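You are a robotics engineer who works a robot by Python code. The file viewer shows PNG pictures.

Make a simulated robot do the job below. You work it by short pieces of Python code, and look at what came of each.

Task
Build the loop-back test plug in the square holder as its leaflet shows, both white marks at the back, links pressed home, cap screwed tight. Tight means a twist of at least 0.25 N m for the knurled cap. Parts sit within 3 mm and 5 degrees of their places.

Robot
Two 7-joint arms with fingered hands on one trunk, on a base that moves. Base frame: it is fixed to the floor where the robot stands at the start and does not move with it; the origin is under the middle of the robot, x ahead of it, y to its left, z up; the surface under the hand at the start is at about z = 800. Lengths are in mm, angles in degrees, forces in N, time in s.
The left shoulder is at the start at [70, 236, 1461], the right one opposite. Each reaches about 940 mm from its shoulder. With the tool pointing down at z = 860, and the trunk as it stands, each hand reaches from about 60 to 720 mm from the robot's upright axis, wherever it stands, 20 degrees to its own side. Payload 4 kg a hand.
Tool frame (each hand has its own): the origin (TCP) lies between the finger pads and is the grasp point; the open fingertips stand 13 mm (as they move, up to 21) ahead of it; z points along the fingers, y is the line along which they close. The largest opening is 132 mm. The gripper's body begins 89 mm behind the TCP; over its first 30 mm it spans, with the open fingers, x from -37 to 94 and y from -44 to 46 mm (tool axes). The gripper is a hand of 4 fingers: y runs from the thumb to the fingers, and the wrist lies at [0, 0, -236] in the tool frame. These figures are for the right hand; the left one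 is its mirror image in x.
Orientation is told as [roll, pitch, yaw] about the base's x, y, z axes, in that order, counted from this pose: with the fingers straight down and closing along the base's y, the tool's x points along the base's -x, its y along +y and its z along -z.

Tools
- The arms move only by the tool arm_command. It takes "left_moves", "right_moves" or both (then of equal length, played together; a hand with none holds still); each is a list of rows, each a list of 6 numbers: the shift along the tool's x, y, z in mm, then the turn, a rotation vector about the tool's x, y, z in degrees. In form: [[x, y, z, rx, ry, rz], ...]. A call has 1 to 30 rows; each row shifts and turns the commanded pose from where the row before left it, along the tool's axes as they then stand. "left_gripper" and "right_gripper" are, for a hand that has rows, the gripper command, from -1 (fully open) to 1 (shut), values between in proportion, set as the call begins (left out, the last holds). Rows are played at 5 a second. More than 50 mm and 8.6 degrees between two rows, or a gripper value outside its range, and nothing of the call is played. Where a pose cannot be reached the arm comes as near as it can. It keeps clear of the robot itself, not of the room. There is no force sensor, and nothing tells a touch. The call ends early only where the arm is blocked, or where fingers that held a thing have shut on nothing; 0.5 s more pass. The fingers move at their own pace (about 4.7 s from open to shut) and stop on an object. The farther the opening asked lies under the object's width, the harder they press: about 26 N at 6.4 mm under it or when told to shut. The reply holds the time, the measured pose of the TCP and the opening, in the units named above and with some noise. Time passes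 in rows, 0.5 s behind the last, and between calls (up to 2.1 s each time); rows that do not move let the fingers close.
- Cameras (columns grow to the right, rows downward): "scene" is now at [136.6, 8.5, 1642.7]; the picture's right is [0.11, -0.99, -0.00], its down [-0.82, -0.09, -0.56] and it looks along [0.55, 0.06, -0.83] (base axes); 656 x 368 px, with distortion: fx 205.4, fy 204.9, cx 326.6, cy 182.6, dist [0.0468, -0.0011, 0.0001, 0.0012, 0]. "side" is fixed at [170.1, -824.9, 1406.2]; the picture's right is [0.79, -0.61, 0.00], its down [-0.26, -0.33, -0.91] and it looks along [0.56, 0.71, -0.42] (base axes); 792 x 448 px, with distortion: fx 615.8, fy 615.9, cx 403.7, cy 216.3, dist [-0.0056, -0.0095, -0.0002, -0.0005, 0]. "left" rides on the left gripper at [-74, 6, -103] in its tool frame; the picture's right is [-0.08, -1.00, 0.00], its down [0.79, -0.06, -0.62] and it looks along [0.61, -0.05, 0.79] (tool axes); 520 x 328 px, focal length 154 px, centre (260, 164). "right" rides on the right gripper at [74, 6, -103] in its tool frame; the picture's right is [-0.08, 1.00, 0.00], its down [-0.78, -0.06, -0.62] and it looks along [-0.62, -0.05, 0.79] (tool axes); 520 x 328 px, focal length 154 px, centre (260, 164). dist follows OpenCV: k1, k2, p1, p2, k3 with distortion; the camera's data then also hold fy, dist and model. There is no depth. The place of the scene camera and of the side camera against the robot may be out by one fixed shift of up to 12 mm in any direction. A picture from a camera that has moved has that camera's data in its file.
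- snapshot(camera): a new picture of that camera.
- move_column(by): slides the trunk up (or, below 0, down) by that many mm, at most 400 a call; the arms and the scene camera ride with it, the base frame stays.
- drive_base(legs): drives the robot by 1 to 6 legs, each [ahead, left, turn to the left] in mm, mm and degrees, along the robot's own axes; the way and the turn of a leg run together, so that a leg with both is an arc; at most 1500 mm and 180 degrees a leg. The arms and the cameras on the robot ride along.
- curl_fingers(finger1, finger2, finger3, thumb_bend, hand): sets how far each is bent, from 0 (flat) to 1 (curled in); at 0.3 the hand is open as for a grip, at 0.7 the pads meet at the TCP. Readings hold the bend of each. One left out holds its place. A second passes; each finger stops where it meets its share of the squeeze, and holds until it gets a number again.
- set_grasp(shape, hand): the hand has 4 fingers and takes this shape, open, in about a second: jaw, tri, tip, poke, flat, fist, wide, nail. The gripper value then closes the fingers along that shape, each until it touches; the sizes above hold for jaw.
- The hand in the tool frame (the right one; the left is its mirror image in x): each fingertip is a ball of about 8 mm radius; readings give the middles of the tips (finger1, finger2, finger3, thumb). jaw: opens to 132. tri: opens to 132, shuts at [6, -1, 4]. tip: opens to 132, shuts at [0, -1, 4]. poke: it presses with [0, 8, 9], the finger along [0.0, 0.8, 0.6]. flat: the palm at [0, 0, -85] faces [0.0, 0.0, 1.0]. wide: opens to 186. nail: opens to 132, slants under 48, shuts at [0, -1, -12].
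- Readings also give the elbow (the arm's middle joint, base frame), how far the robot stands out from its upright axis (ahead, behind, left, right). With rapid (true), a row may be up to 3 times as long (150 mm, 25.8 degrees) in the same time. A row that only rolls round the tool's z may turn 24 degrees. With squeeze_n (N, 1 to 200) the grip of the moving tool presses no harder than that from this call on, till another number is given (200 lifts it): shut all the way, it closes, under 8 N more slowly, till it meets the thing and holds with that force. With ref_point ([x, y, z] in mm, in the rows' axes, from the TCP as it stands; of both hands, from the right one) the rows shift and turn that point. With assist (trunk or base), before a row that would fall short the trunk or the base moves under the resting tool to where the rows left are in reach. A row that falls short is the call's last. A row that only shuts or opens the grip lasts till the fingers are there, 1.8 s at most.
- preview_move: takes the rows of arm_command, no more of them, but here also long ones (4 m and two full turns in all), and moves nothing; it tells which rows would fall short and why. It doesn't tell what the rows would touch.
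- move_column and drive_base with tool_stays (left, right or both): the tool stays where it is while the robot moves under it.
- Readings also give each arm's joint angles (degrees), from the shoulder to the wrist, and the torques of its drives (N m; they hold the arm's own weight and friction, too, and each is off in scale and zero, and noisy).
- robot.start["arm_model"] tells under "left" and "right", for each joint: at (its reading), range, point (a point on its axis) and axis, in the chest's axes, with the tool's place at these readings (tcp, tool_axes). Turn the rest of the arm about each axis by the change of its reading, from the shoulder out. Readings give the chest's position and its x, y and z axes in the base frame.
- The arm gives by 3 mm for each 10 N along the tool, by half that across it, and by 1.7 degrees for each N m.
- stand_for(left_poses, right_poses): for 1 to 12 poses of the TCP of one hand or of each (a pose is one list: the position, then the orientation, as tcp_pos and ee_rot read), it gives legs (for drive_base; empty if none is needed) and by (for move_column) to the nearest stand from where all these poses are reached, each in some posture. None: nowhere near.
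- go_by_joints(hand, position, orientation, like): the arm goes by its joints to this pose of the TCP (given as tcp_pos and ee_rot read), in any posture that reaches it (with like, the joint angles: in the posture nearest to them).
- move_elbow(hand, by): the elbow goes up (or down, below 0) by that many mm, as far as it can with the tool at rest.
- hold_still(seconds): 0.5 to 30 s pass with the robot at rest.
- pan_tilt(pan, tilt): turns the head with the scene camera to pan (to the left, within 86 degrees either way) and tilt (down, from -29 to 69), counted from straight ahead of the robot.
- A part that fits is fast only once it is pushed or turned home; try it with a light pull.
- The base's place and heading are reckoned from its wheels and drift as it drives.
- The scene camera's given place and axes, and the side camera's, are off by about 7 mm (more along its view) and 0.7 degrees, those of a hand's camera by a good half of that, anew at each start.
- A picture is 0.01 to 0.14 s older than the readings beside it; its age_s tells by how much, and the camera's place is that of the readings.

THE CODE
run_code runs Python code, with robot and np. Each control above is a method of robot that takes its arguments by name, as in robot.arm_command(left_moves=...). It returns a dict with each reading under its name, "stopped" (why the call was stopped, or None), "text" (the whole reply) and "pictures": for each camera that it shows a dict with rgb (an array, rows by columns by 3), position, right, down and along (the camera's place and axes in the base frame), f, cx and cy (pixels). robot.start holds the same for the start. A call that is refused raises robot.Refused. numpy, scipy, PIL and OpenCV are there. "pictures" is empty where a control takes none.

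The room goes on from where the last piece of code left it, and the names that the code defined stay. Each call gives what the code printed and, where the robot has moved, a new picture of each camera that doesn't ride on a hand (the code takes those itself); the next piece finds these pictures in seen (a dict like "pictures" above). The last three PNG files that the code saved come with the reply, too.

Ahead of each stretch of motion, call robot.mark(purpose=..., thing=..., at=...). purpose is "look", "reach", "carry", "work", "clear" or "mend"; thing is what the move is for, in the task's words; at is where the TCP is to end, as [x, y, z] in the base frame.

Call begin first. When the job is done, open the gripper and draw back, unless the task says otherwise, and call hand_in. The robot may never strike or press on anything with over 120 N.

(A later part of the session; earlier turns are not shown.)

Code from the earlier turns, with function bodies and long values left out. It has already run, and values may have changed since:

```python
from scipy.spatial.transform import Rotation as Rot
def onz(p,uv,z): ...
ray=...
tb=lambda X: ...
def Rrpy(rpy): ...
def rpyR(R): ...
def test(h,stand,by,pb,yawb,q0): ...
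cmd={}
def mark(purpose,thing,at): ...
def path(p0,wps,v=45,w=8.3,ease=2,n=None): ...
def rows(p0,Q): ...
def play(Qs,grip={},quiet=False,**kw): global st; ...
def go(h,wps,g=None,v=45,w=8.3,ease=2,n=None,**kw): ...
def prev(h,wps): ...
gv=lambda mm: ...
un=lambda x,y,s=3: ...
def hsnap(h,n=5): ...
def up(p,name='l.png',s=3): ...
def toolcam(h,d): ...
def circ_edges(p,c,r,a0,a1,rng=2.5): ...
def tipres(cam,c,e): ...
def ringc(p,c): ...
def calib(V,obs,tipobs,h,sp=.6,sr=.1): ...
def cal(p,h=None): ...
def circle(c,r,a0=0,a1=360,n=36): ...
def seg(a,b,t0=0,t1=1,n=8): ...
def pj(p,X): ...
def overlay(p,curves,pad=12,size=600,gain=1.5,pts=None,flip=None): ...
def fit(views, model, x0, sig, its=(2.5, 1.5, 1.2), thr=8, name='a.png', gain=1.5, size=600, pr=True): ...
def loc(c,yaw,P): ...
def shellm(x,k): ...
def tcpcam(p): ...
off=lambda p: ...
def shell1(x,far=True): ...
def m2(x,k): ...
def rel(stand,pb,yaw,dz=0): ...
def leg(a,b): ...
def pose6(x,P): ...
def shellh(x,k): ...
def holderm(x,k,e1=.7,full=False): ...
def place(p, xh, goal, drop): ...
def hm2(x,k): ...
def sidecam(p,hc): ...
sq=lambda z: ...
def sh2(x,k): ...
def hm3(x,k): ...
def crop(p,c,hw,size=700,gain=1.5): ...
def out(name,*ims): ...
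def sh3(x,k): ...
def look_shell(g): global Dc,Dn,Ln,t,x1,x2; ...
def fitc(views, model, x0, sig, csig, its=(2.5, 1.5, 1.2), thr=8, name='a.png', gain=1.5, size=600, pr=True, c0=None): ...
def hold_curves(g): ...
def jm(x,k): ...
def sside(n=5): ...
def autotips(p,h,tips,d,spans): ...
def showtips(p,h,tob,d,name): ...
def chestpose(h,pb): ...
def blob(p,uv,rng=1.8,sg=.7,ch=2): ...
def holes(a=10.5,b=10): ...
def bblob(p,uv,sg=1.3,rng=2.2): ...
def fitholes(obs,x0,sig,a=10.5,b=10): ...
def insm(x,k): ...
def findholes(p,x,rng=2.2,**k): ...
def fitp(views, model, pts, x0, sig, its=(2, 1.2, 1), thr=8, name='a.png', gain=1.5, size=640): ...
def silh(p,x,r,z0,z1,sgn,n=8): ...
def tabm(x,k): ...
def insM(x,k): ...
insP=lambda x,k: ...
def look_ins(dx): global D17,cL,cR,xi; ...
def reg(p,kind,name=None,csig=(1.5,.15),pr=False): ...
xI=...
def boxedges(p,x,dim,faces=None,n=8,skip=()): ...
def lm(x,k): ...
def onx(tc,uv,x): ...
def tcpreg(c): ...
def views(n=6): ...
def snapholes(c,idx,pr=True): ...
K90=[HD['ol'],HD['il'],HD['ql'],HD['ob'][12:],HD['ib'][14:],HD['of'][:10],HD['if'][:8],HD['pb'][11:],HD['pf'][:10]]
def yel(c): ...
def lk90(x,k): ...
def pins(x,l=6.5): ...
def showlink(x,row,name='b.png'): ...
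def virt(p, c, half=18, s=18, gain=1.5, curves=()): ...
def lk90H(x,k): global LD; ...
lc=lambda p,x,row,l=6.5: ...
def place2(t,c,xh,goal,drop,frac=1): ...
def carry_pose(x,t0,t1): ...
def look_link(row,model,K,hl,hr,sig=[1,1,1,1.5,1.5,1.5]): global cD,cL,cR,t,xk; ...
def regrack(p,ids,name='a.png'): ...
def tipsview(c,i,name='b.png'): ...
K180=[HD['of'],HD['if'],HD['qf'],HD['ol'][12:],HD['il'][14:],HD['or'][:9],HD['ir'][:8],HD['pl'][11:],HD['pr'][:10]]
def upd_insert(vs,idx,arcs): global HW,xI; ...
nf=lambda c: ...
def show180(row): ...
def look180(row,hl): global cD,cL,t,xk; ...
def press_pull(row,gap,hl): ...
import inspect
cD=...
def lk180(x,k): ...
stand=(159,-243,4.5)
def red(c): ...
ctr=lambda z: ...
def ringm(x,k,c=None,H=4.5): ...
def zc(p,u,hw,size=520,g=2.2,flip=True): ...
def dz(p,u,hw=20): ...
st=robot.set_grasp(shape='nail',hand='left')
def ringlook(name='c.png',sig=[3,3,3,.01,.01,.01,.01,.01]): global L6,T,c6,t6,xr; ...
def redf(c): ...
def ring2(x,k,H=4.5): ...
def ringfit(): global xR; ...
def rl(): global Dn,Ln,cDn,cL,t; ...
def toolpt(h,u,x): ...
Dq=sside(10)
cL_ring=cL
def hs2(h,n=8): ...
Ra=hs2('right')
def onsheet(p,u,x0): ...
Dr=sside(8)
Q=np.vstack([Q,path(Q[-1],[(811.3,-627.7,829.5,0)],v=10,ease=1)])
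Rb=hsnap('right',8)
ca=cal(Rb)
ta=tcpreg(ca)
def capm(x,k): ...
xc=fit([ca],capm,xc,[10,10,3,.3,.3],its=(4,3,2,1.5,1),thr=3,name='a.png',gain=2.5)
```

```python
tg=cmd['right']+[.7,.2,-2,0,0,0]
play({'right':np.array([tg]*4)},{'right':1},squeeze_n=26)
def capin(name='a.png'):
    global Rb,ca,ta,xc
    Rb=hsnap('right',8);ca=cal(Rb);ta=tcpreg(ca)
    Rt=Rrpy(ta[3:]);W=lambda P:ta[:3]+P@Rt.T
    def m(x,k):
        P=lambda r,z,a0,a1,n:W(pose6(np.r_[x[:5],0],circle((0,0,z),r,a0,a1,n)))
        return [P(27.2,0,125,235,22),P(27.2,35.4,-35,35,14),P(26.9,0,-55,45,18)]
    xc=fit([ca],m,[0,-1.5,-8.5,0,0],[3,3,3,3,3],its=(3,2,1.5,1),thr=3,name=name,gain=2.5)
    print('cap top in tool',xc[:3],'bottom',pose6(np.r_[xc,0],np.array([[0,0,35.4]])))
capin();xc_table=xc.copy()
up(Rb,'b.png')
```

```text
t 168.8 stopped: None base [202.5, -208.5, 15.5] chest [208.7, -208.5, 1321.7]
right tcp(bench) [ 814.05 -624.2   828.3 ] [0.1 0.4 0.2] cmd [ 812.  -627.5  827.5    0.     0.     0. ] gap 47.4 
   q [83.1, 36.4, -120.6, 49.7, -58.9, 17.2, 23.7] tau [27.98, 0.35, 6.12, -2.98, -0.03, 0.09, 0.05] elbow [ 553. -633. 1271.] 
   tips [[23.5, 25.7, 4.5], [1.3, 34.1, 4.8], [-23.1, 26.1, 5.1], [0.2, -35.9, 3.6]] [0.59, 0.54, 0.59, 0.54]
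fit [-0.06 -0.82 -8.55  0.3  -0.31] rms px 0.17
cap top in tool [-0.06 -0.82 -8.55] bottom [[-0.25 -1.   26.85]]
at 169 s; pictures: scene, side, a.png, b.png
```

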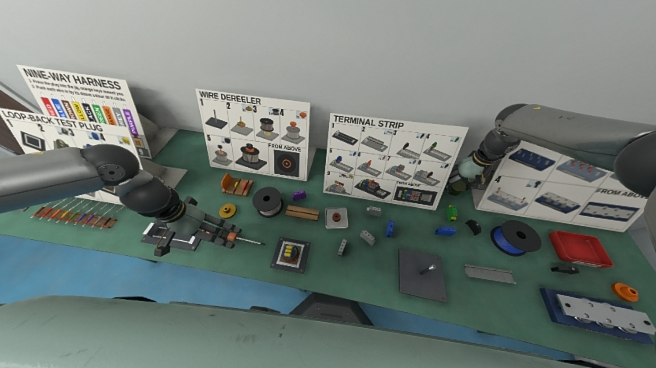

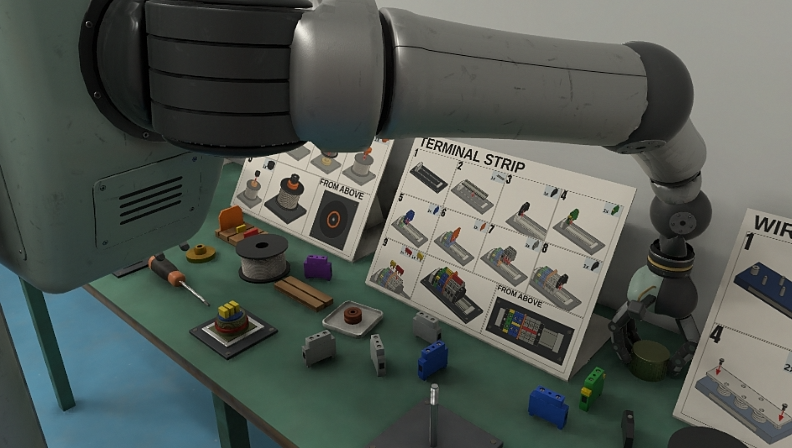

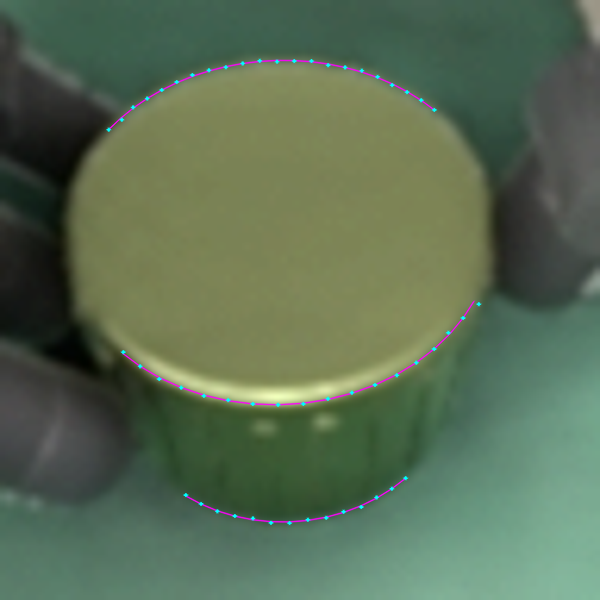

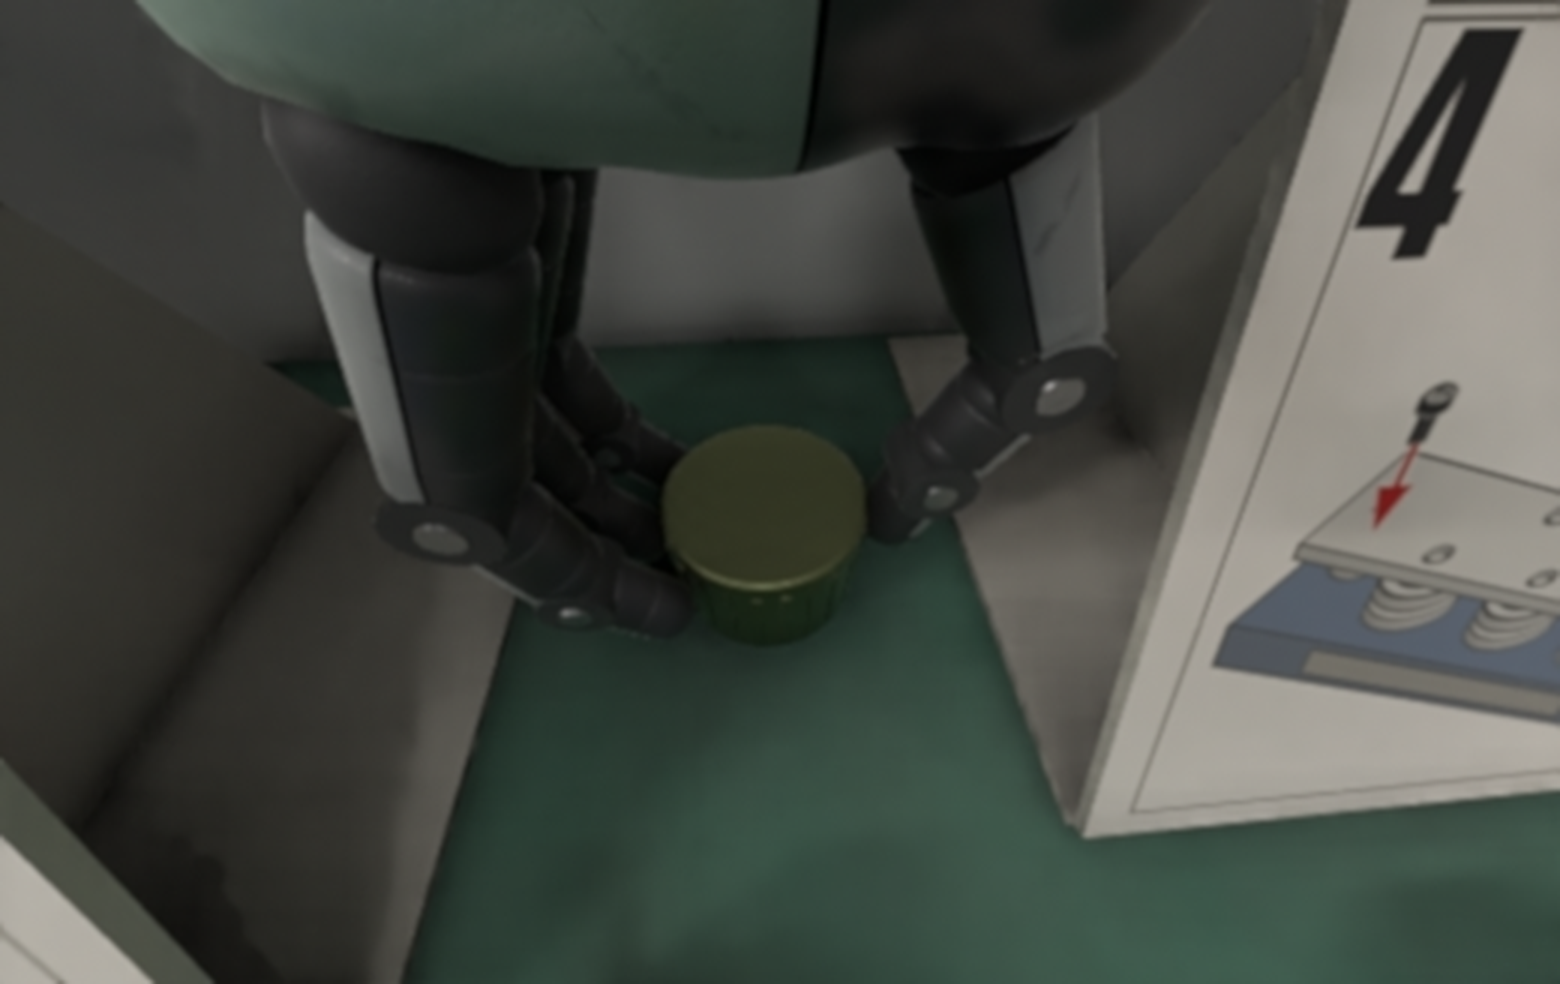

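```python
W1=[(812,-619.5,838,0),(795,-618.5,880,0),(735,-616,918,0)]
W2=[(660,-520,925,35),(540,-230,915,170),(453,-70,893,270)]
prev('right',W1+W2)
prev('right',W1+W2+[(453,-70,852,270),(453,-70,848,100),(453,-70,846,-50)])
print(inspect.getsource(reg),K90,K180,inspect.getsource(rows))
```

```text
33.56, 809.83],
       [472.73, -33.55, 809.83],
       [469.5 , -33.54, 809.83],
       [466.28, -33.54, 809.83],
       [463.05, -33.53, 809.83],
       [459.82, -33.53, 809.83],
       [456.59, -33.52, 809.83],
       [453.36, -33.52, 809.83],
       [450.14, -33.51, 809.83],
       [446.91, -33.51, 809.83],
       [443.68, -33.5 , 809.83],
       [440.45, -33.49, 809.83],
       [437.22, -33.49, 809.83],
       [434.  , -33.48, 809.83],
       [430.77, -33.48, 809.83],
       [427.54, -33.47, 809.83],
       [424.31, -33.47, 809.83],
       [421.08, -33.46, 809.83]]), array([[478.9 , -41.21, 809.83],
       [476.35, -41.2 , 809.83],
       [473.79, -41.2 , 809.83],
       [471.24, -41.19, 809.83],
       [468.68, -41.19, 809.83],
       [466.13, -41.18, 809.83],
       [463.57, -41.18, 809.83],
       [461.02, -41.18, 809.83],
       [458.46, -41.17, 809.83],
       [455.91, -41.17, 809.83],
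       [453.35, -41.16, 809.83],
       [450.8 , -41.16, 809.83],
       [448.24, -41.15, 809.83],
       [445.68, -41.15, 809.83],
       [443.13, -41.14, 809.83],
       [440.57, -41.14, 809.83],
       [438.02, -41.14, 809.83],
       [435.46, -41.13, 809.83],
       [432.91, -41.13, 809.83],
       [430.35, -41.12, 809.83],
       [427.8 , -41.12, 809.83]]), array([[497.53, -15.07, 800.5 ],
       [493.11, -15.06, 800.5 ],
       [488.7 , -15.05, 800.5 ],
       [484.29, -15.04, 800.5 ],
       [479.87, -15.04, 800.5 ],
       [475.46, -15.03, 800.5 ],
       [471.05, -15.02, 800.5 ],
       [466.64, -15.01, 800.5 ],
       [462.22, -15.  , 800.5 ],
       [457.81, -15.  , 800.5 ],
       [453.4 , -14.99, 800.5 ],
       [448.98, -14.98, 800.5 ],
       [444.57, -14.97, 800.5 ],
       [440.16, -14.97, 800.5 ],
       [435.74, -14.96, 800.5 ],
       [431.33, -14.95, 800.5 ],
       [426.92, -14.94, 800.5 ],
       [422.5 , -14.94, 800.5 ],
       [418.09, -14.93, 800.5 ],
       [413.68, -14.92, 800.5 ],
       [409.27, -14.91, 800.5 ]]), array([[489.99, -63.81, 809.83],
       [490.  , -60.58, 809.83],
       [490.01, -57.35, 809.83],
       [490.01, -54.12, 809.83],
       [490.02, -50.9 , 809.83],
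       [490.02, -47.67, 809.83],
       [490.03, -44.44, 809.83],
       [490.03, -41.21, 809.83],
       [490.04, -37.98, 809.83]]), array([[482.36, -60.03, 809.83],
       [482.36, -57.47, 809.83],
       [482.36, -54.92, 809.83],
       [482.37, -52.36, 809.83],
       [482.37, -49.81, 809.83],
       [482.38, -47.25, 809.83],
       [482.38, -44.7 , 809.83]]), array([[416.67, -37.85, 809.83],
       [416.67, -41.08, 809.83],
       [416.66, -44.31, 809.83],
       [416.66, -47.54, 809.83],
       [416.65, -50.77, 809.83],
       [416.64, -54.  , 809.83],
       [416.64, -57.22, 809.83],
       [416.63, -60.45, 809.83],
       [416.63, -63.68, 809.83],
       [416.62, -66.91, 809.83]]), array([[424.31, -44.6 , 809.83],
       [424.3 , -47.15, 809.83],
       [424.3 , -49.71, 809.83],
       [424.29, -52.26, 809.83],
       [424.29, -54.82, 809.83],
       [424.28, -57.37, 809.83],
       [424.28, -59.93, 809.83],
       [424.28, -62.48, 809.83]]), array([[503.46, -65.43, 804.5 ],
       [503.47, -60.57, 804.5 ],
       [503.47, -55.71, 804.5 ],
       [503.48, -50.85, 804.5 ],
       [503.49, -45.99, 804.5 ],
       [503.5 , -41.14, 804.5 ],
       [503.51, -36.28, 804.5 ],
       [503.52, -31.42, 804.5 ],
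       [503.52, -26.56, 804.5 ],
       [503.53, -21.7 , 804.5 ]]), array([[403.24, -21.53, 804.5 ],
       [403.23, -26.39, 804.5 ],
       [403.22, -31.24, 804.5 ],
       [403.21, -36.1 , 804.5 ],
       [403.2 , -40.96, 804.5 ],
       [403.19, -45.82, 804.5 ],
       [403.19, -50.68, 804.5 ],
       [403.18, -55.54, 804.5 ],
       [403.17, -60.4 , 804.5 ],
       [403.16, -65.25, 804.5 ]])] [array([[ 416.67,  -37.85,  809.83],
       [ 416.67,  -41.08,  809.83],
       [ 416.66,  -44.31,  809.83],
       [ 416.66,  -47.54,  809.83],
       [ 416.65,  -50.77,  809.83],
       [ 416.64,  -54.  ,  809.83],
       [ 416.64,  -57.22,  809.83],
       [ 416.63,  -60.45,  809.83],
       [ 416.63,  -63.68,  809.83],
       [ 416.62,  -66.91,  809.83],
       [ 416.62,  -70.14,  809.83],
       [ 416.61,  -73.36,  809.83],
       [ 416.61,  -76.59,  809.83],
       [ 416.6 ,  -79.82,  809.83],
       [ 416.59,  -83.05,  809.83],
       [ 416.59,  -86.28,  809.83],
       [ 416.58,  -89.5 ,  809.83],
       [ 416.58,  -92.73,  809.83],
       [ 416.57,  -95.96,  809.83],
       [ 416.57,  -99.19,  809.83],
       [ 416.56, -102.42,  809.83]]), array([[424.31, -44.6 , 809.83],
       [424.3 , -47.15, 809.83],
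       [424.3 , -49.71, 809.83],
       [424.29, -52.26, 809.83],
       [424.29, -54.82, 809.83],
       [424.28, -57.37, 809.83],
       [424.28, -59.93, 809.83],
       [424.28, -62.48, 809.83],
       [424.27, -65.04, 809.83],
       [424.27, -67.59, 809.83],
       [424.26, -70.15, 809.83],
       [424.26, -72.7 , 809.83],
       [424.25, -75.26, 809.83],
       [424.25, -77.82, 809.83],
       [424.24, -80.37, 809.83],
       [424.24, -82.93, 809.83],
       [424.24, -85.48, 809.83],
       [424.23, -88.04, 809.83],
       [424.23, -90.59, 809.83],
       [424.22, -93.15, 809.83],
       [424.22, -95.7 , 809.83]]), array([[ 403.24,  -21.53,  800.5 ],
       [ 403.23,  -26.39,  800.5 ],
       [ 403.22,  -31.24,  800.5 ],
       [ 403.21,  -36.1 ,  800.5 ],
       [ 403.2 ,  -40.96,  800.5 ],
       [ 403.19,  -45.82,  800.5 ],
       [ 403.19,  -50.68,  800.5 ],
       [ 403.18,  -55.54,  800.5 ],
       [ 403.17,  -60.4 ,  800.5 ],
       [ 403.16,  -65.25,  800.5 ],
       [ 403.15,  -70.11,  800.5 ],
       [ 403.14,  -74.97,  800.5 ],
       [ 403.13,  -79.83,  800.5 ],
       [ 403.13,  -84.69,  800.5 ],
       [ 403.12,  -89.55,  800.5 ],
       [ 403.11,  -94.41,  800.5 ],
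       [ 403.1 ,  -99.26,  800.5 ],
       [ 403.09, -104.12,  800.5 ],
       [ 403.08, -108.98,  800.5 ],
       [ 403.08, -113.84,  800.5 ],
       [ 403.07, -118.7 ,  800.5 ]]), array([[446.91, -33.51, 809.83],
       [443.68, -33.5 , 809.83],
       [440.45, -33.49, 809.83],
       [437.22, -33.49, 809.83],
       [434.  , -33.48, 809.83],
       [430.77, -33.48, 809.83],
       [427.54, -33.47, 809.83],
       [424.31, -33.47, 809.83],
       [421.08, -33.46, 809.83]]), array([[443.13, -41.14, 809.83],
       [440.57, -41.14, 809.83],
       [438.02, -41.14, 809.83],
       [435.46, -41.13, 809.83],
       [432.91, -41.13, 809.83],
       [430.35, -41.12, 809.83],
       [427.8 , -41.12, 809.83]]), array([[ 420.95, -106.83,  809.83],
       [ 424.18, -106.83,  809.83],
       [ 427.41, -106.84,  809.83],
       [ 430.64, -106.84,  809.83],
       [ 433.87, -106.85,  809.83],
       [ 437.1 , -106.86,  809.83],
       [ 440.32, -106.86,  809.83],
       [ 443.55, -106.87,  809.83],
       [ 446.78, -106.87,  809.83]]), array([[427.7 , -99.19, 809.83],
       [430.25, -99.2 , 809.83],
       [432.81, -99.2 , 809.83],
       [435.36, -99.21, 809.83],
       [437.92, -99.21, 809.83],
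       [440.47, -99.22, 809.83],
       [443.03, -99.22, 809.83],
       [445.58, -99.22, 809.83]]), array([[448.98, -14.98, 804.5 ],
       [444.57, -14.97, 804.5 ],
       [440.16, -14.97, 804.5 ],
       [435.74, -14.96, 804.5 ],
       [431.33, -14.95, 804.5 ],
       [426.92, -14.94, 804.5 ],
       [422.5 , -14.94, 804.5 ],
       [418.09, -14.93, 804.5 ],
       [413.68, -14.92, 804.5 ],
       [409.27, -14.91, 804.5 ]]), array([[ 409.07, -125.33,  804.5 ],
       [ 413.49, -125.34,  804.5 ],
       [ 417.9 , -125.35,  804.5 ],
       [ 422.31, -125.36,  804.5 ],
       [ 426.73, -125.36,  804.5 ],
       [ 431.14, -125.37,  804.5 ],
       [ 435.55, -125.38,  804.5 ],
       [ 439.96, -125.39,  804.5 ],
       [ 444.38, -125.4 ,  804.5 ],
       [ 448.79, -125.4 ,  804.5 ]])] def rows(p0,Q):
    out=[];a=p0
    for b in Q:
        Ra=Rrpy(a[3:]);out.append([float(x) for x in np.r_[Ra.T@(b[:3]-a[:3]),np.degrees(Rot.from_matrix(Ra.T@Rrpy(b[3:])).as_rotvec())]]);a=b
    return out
at 169 s; pictures: scene, side
```

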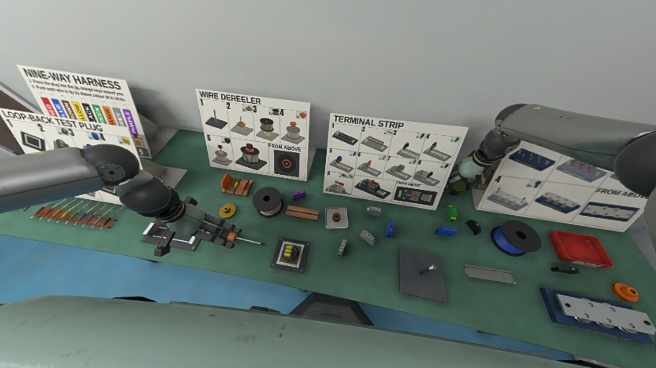

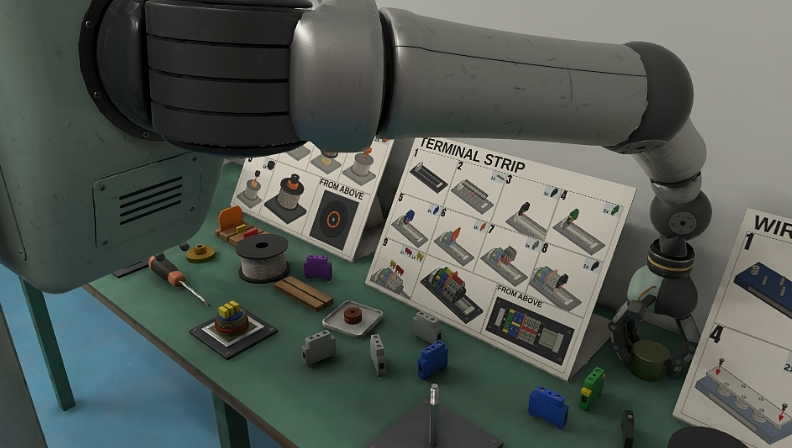

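```python
prev('right',W1+W2)
prev('right',W1+W2+[(453,-70,852,270),(453,-70,848,100),(453,-70,846,-50)])
q=np.array(st['right_joint angles'])
Q=path(cmd['right'],W1+W2,v=25,w=8.3)
print(len(Q))
for p_ in Q[::3]: q=test('right',stand,-140,p_[:3].round(0),round(p_[5]),q)
```

```text
38 every row is in reach
right fingertips at the last pose, as now bent (base frame): [[478.0, 46.0, 889.0], [491.0, 25.0, 890.0], [487.0, 1.0, 890.0], [422.0, 11.0, 892.0]]
78 every row is in reach
right fingertips at the last pose, as now bent (base frame): [[455.0, 53.0, 842.0], [478.0, 45.0, 843.0], [491.0, 24.0, 843.0], [435.0, -10.0, 844.0]]
41
right (159, -243, 4.5) -140 [ 812. -622.  833.] 0 q [  83.   36. -121.   50.  -59.   17.   24.] err 0.0 elbow [ 549. -633. 1272.] j5 [ 798. -601. 1144.]
right (159, -243, 4.5) -140 [ 785. -618.  891.] 0 q [  92.   45. -120.   67.  -64.   12.   29.] err 0.0 elbow [ 525. -678. 1316.] j5 [ 773. -604. 1204.]
right (159, -243, 4.5) -140 [ 720. -610.  920.] 2 q [  98.   56. -119.   89.  -68.    5.   35.] err 0.0 elbow [ 479. -728. 1337.] j5 [ 711. -605. 1235.]
right (159, -243, 4.5) -140 [ 676. -550.  924.] 23 q [ 100.   56. -119.  103.  -68.    1.   27.] err 0.0 elbow [ 479. -728. 1342.] j5 [ 671. -550. 1239.]
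right (159, -243, 4.5) -140 [ 643. -488.  925.] 48 q [  99.   52. -118.  112.  -68.   -2.   15.] err 0.0 elbow [ 498. -709. 1344.] j5 [ 641. -490. 1240.]
right (159, -243, 4.5) -140 [ 617. -430.  924.] 73 q [  98.   45. -117.  117.  -68.   -4.    1.] err 0.0 elbow [ 525. -676. 1345.] j5 [ 618. -432. 1239.]
right (159, -243, 4.5) -140 [ 596. -375.  922.] 97 q [  97.   37. -116.  119.  -68.   -5.  -13.] err 0.0 elbow [ 552. -633. 1343.] j5 [ 599. -376. 1237.]
right (159, -243, 4.5) -140 [ 577. -323.  920.] 122 q [  96.   28. -115.  119.  -68.   -6.  -29.] err 0.0 elbow [ 573. -584. 1340.] j5 [ 580. -323. 1234.]
right (159, -243, 4.5) -140 [ 559. -274.  918.] 147 q [  95.   19. -113.  117.  -69.   -5.  -47.] err 0.0 elbow [ 586. -534. 1337.] j5 [ 562. -273. 1232.]
right (159, -243, 4.5) -140 [ 539. -228.  915.] 171 q [  94.   11. -112.  114.  -69.   -5.  -65.] err 0.0 elbow [ 591. -484. 1332.] j5 [ 541. -226. 1230.]
right (159, -243, 4.5) -140 [ 517. -184.  911.] 196 q [  93.    3. -111.  111.  -70.   -5.  -85.] err 0.0 elbow [ 590. -436. 1326.] j5 [ 519. -182. 1226.]
right (159, -243, 4.5) -140 [ 496. -143.  906.] 221 q [  91.   -4. -110.  107.  -70.   -4. -107.] err 0.0 elbow [ 582. -391. 1319.] j5 [ 497. -141. 1221.]
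right (159, -243, 4.5) -140 [ 474. -105.  900.] 245 q [  90.  -11. -110.  102.  -70.   -4. -128.] err 0.0 elbow [ 570. -350. 1311.] j5 [ 474. -103. 1215.]
right (159, -243, 4.5) -140 [455. -74. 894.] 267 q [  89.  -17. -110.   97.  -70.   -3. -149.] err 0.0 elbow [ 555. -317. 1305.] j5 [ 454.  -72. 1209.]
at 169 s; pictures: scene, side
```

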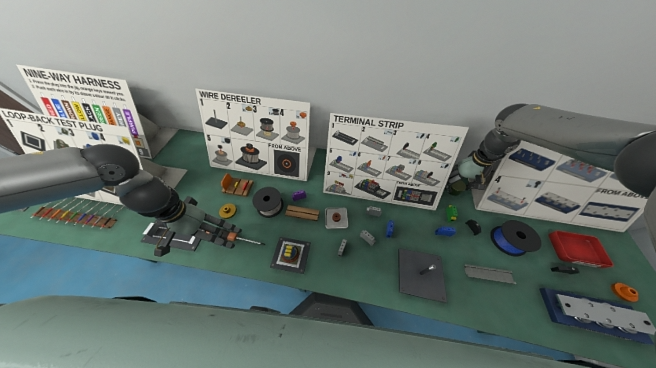

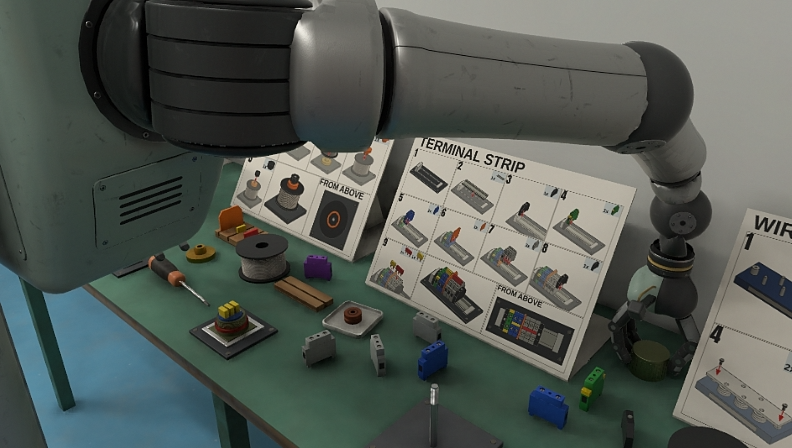

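```python
mark('carry','knurled cap',np.array([453,-70,850]))
Q=path(cmd['right'],W1+[(660,-520,925,35),(540,-230,915,170),(465,-85,897,258),(453.5,-70,886,270)],v=24,w=8.3,ease=3)
print(Q[:9].round(0))
play({'right':Q})
Ln,Rn,Dn=views(8)
capin('a.png');up(Rb,'b.png')
cRc=reg(Rb,K90);t=tcpreg(cRc);print(t,t-cmd['right'])
Rt=Rrpy(t[3:]);print('top',t[:3]+Rt@xc[:3],'bottom',t[:3]+Rt@pose6(np.r_[xc,0],np.array([[0,0,35.4]]))[0])
cDn=nf(cD);cDn['rgb']=Dn['rgb']
out('c.png',*[virt(p,xI[:3]+[0,0,15],half=55,s=7,gain=1.6) for p in (cRc,cDn)])
```

```text
[[ 812. -623.  832.    0.    0.    0.]
 [ 812. -619.  842.    0.    0.    0.]
 [ 807. -619.  859.    0.    0.    0.]
 [ 795. -619.  879.    0.    0.    0.]
 [ 779. -618.  896.    0.    0.    0.]
 [ 759. -617.  909.    0.    0.    0.]
 [ 738. -616.  917.    0.    0.    0.]
 [ 717. -607.  921.    0.    0.    3.]
 [ 701. -590.  922.    0.    0.    9.]]
t 179.2 stopped: None base [202.5, -208.5, 15.5] chest [208.8, -204.7, 1321.9]
right tcp(bench) [451.36 -70.42 888.4 ] [ -0.4   0.2 -89.9] cmd [453.5 -70.  886.    0.    0.  270. ] gap 41.7 
   q [95.5, -20.7, -116.4, 98.2, -60.8, 1.3, -147.9] tau [19.68, 0.89, 9.23, 0.12, 0.04, -0.06, 0.08] elbow [ 550. -305. 1341.] 
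   tips [[23.1, 21.6, 5.1], [-0.7, 32.1, 4.9], [-22.4, 23.3, 4.7], [-0.4, -32.7, 2.7]] [0.62, 0.55, 0.61, 0.55]
fit [  1.59   0.02 -11.3    1.04   3.12] rms px 0.29
cap top in tool [  1.59   0.02 -11.3 ] bottom [[ 3.51 -0.62 24.04]]
[451.69 -70.81 887.02  -0.52   0.24 270.1 ] [-1.81 -0.81  1.02 -0.52  0.24  0.1 ]
top [451.81 -69.27 898.32] bottom [450.85 -67.2  863.  ]
at 179 s; pictures: scene, side, a.png, b.png, c.png
```

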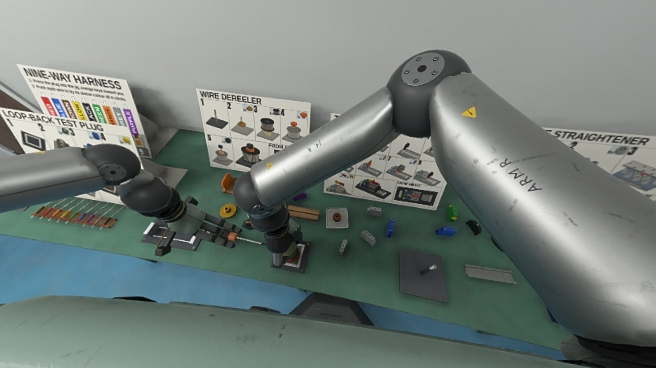

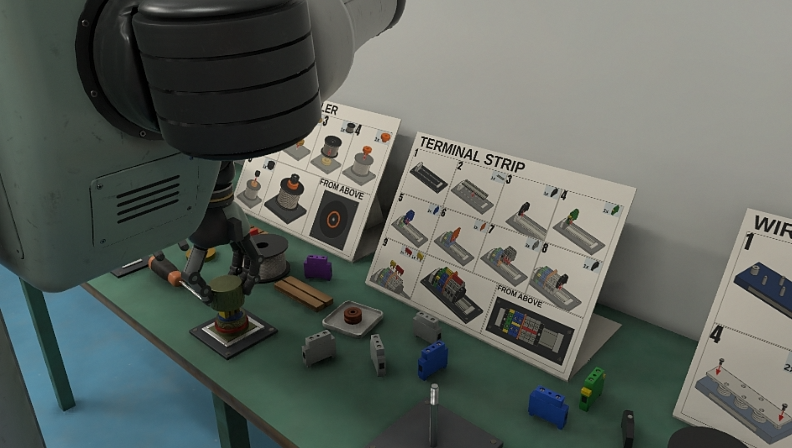

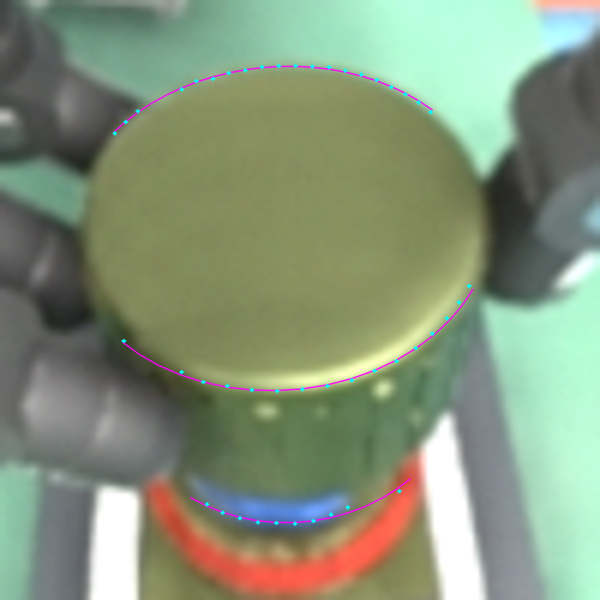

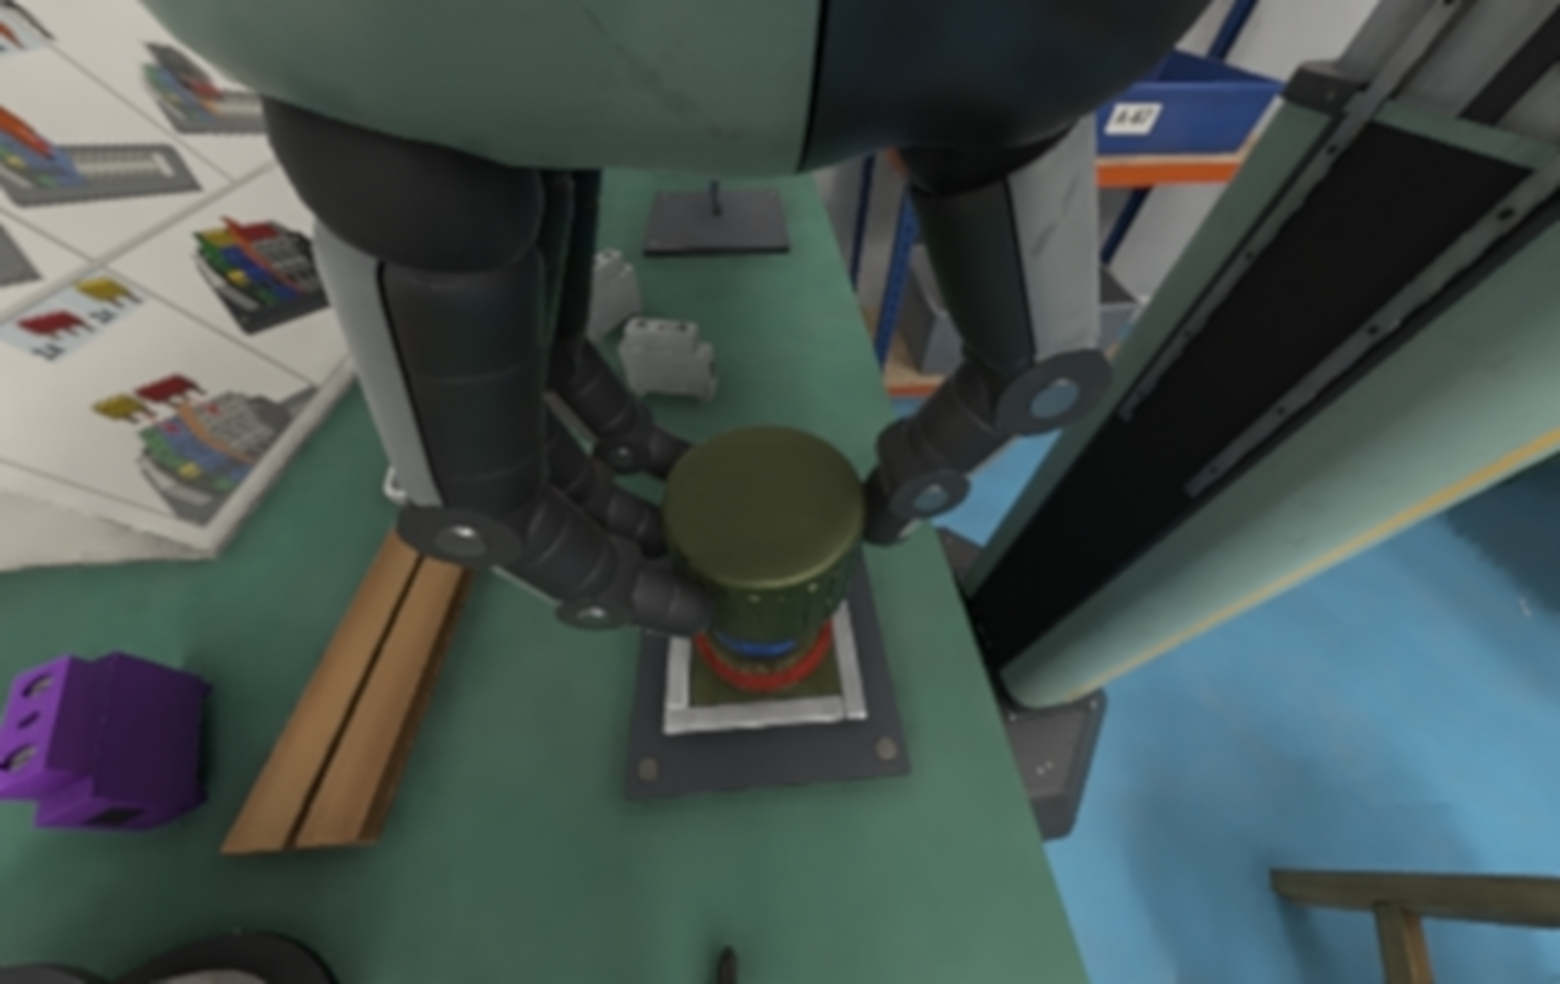

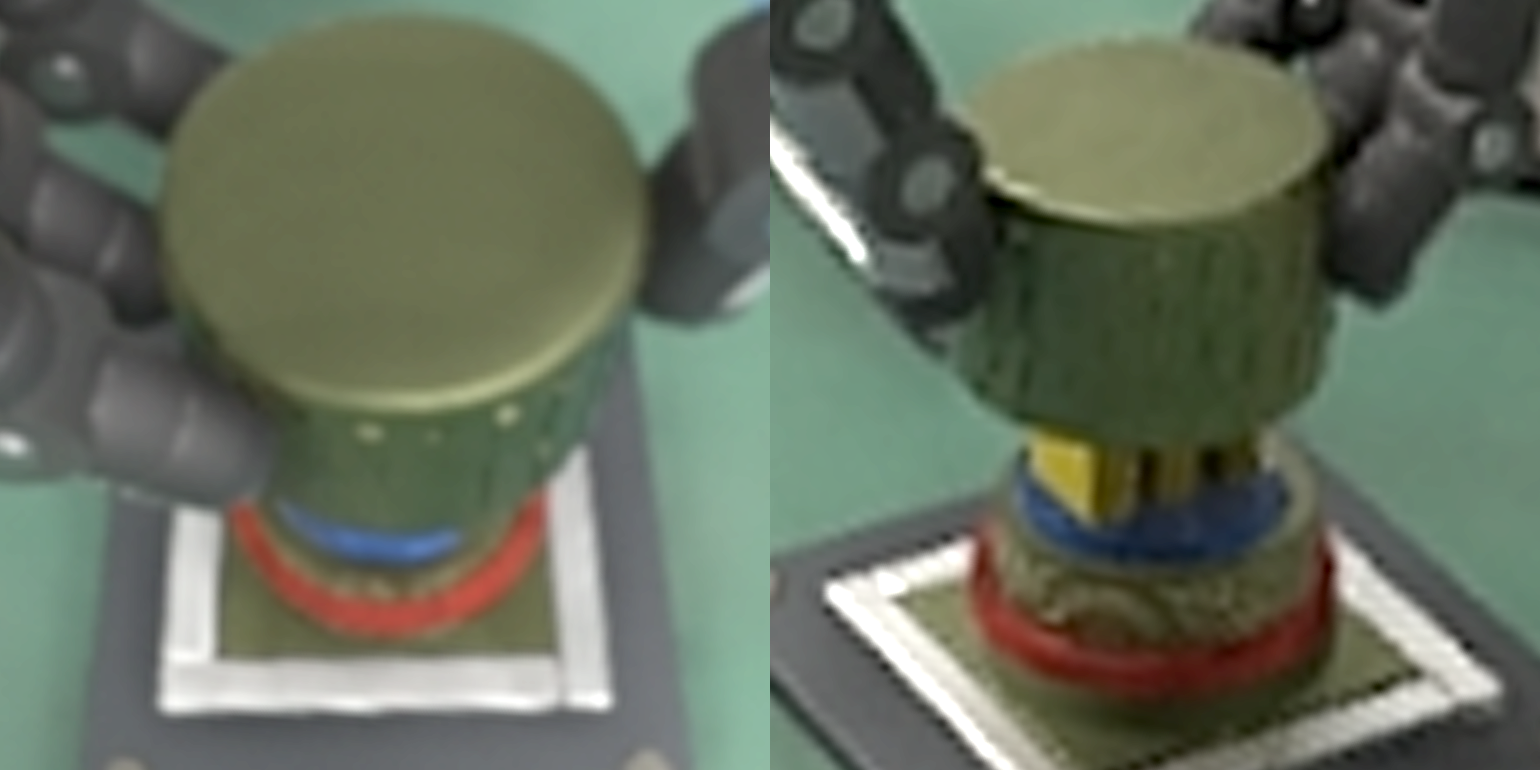

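```python
def capw(x,k):
    P=lambda r,z,a0,a1,n:pose6(np.r_[x[:5],0],circle((0,0,z),r,a0,a1,n));R_,H=x[5],x[6]
    V=lambda a,z0,z1:pose6(np.r_[x[:5],0],np.linspace([R_*np.cos(np.radians(a)),R_*np.sin(np.radians(a)),z0],[R_*np.cos(np.radians(a)),R_*np.sin(np.radians(a)),z1],5))
    if k==0: return [P(R_-.3,H,200,335,30),P(R_,0,60,140,16),P(R_-.3,H,40,150,18)]
    return [P(R_-.3,H,55,125,14),P(R_,0,160,320,26),P(R_-.3,H,185,315,22),V(330.8,1,9)]
x0=np.r_[t[:3]+Rt@[-.25,-.3,26.85],0,0,27.3,35.4];print(x0)
xw=fit([cRc,cDn],capw,x0,[3,3,3,3,3,.4,.4],its=(1.5,1.2,1),thr=4,name='a.png',gain=2,size=700)
print('in tool',Rt.T@(xw[:3]-t[:3]))
# O-ring and neck in the same pictures
cLr=reg(Ln,'left')
def rg(x,k):
    P=lambda r,z,a0,a1,n:pose6(np.r_[x[:5],0],circle((0,0,z),r,a0,a1,n))
    return [[P(27.24,-4.5,30,150,20)],[P(27.24,-4.5,165,315,24),P(27.24,0,125,148,5),P(27.24,0,-27,-5,5)],[P(27.24,-4.5,40,170,24)],[P(27.24,-4.5,110,250,24),P(27.24,0,85,105,5),P(27.24,0,255,275,5)]][k]
xo=fit([cRc,cDn,cLr,cL_ring],rg,[453,-70,821.5,0,0],[3,3,3,1,1],its=(2,1.5,1),thr=4,name='b.png',gain=1.6,size=420)
xn=fit([cLr,cL_ring,cDn],lambda x,k:[circle(x[:3],23,*a,14) for a in [[(30,170)],[(30,80),(120,240),(280,330)],[(120,150),(180,300),(330,360)]][k]],[453,-70,835],[2,2,.5],its=(1.5,1,1),name='c.png',size=520,gain=2,thr=5)
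```

```text
[451.15 -70.95 860.17   0.     0.    27.3   35.4 ]
fit [450.14 -71.28 859.7   -0.64   1.3   26.68  36.11] rms px 0.31
in tool [-0.58 -1.31 27.32]
fit [452.19 -70.5  822.86  -0.51  -0.2 ] rms px 0.31
fit [453.12 -69.66 834.25] rms px 0.31
at 179 s; pictures: a.png, b.png, c.png
```

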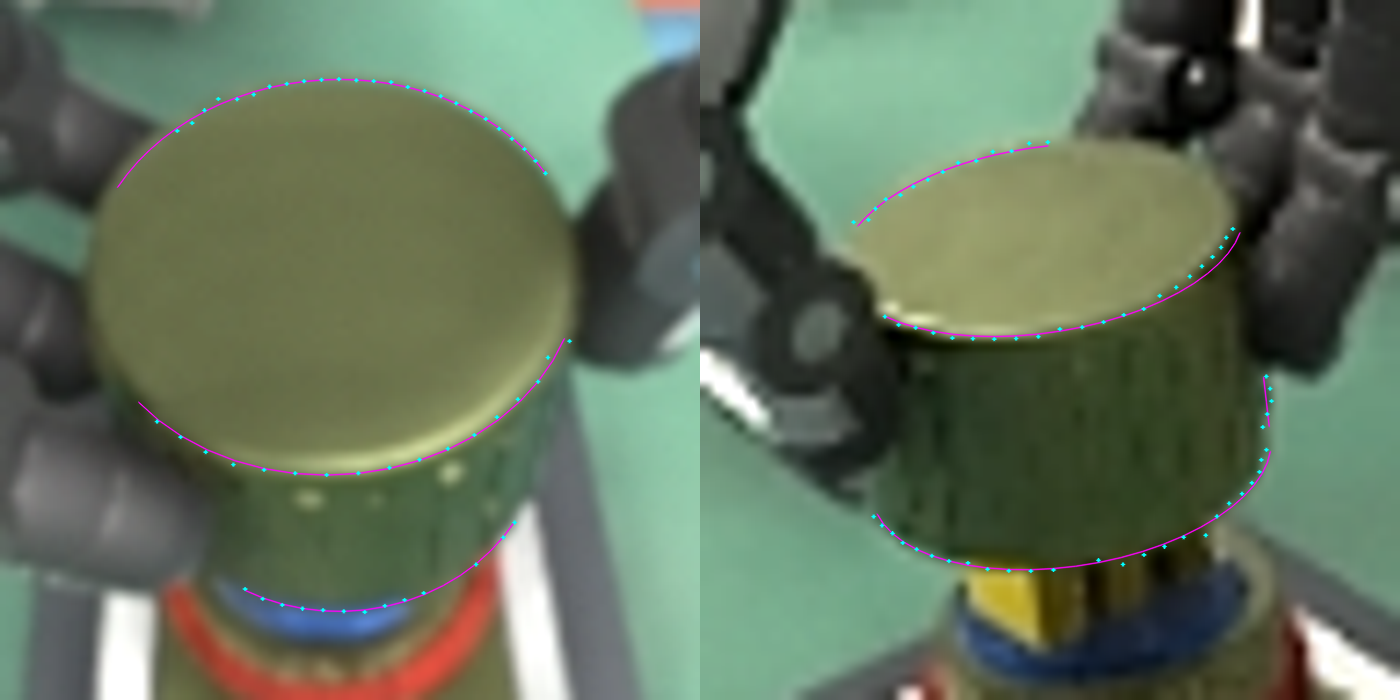

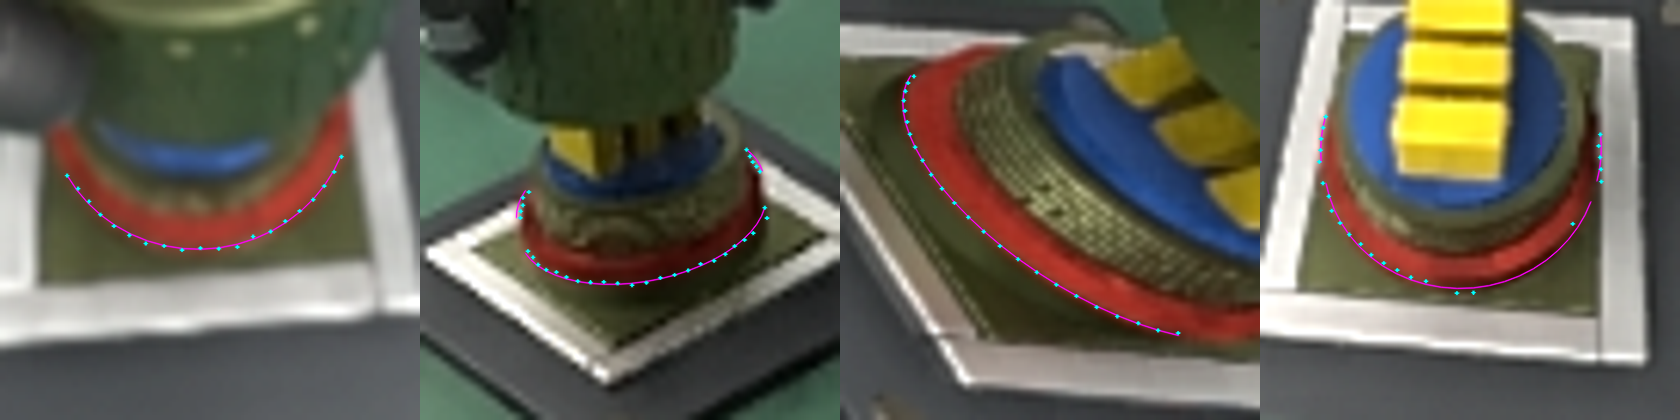

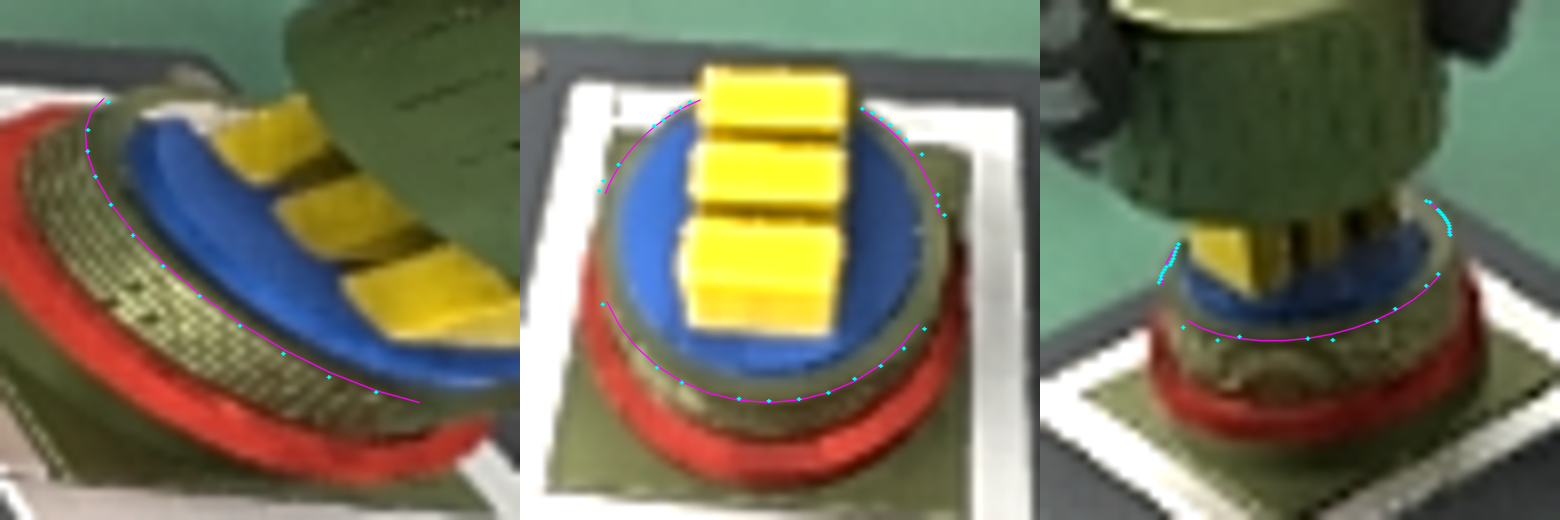

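```python
Rw=Rot.from_rotvec(np.radians([-.15,-.55,0])).as_matrix()
CT=np.array([-.35,-1.0,27.0])   # cap's bottom centre in the tool
def cappose(p,yaw):
    R=Rw@Rrpy([0,0,yaw]);e=rpyR(R);e[2]+=360*np.round((yaw-e[2])/360)
    return np.r_[np.array(p)-R@CT,e]
pb=cmd['right'][:3]+Rrpy(cmd['right'][3:])@CT;print(pb)
pb=pb+[2.45,1.1,-21]
print(cappose(pb,270))
go('right',[cappose(pb+[0,0,12],270),cappose(pb,270)],v=8)
def caplook(kind=K90):
    global Ln,Rn,Dn,cRc,cDn,cLr,t,Rt,xw
    Ln,Rn,Dn=views(8);cRc=reg(Rn,kind);t=tcpreg(cRc);Rt=Rrpy(t[3:]);print('tcp-cmd',t-cmd['right'],'cap by tcp',t[:3]+Rt@CT)
    cDn=nf(cD);cDn['rgb']=Dn['rgb'];cLr=dict(cLr);cLr['rgb']=Ln['rgb']
    out('c.png',*[virt(p,xI[:3],half=48,s=5.5,gain=1.7) for p in (cRc,cDn,cLr)])
caplook()
xw=fit([cRc,cDn],capw,np.r_[t[:3]+Rt@CT,0,0,27.0,35.6],[3,3,3,3,3,.3,.3],its=(1.5,1.2,1),thr=4,name='a.png',gain=2,size=700)
```

```text
[452.5  -70.35 859.  ]
[455.69 -68.83 865.01   0.55  -0.15 270.  ]
t 180.6 stopped: None base [202.5, -208.5, 15.5] chest [208.0, -204.1, 1319.5]
right tcp(bench) [454.4  -67.34 867.1 ] [  0.1   0.1 -89.9] cmd [455.69 -68.83 865.01   0.55  -0.15 270.  ] gap 41.7 
   q [91.2, -20.8, -116.9, 95.2, -62.5, -1.6, -150.4] tau [18.46, -0.6, 9.26, -0.11, 0.13, -0.04, 0.01] elbow [ 555. -301. 1314.] 
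   tips [[23.1, 21.6, 5.1], [-0.7, 32.1, 4.9], [-22.4, 23.3, 4.7], [-0.4, -32.7, 2.7]] [0.61, 0.55, 0.61, 0.55]
tcp-cmd [-1.63  0.71  1.68 -0.55  0.33  0.09] cap by tcp [453.06 -68.38 839.68]
fit [453.52 -68.28 839.27  -0.11   0.23  27.02  36.4 ] rms px 0.31
at 181 s; pictures: scene, side, c.png, a.png
```

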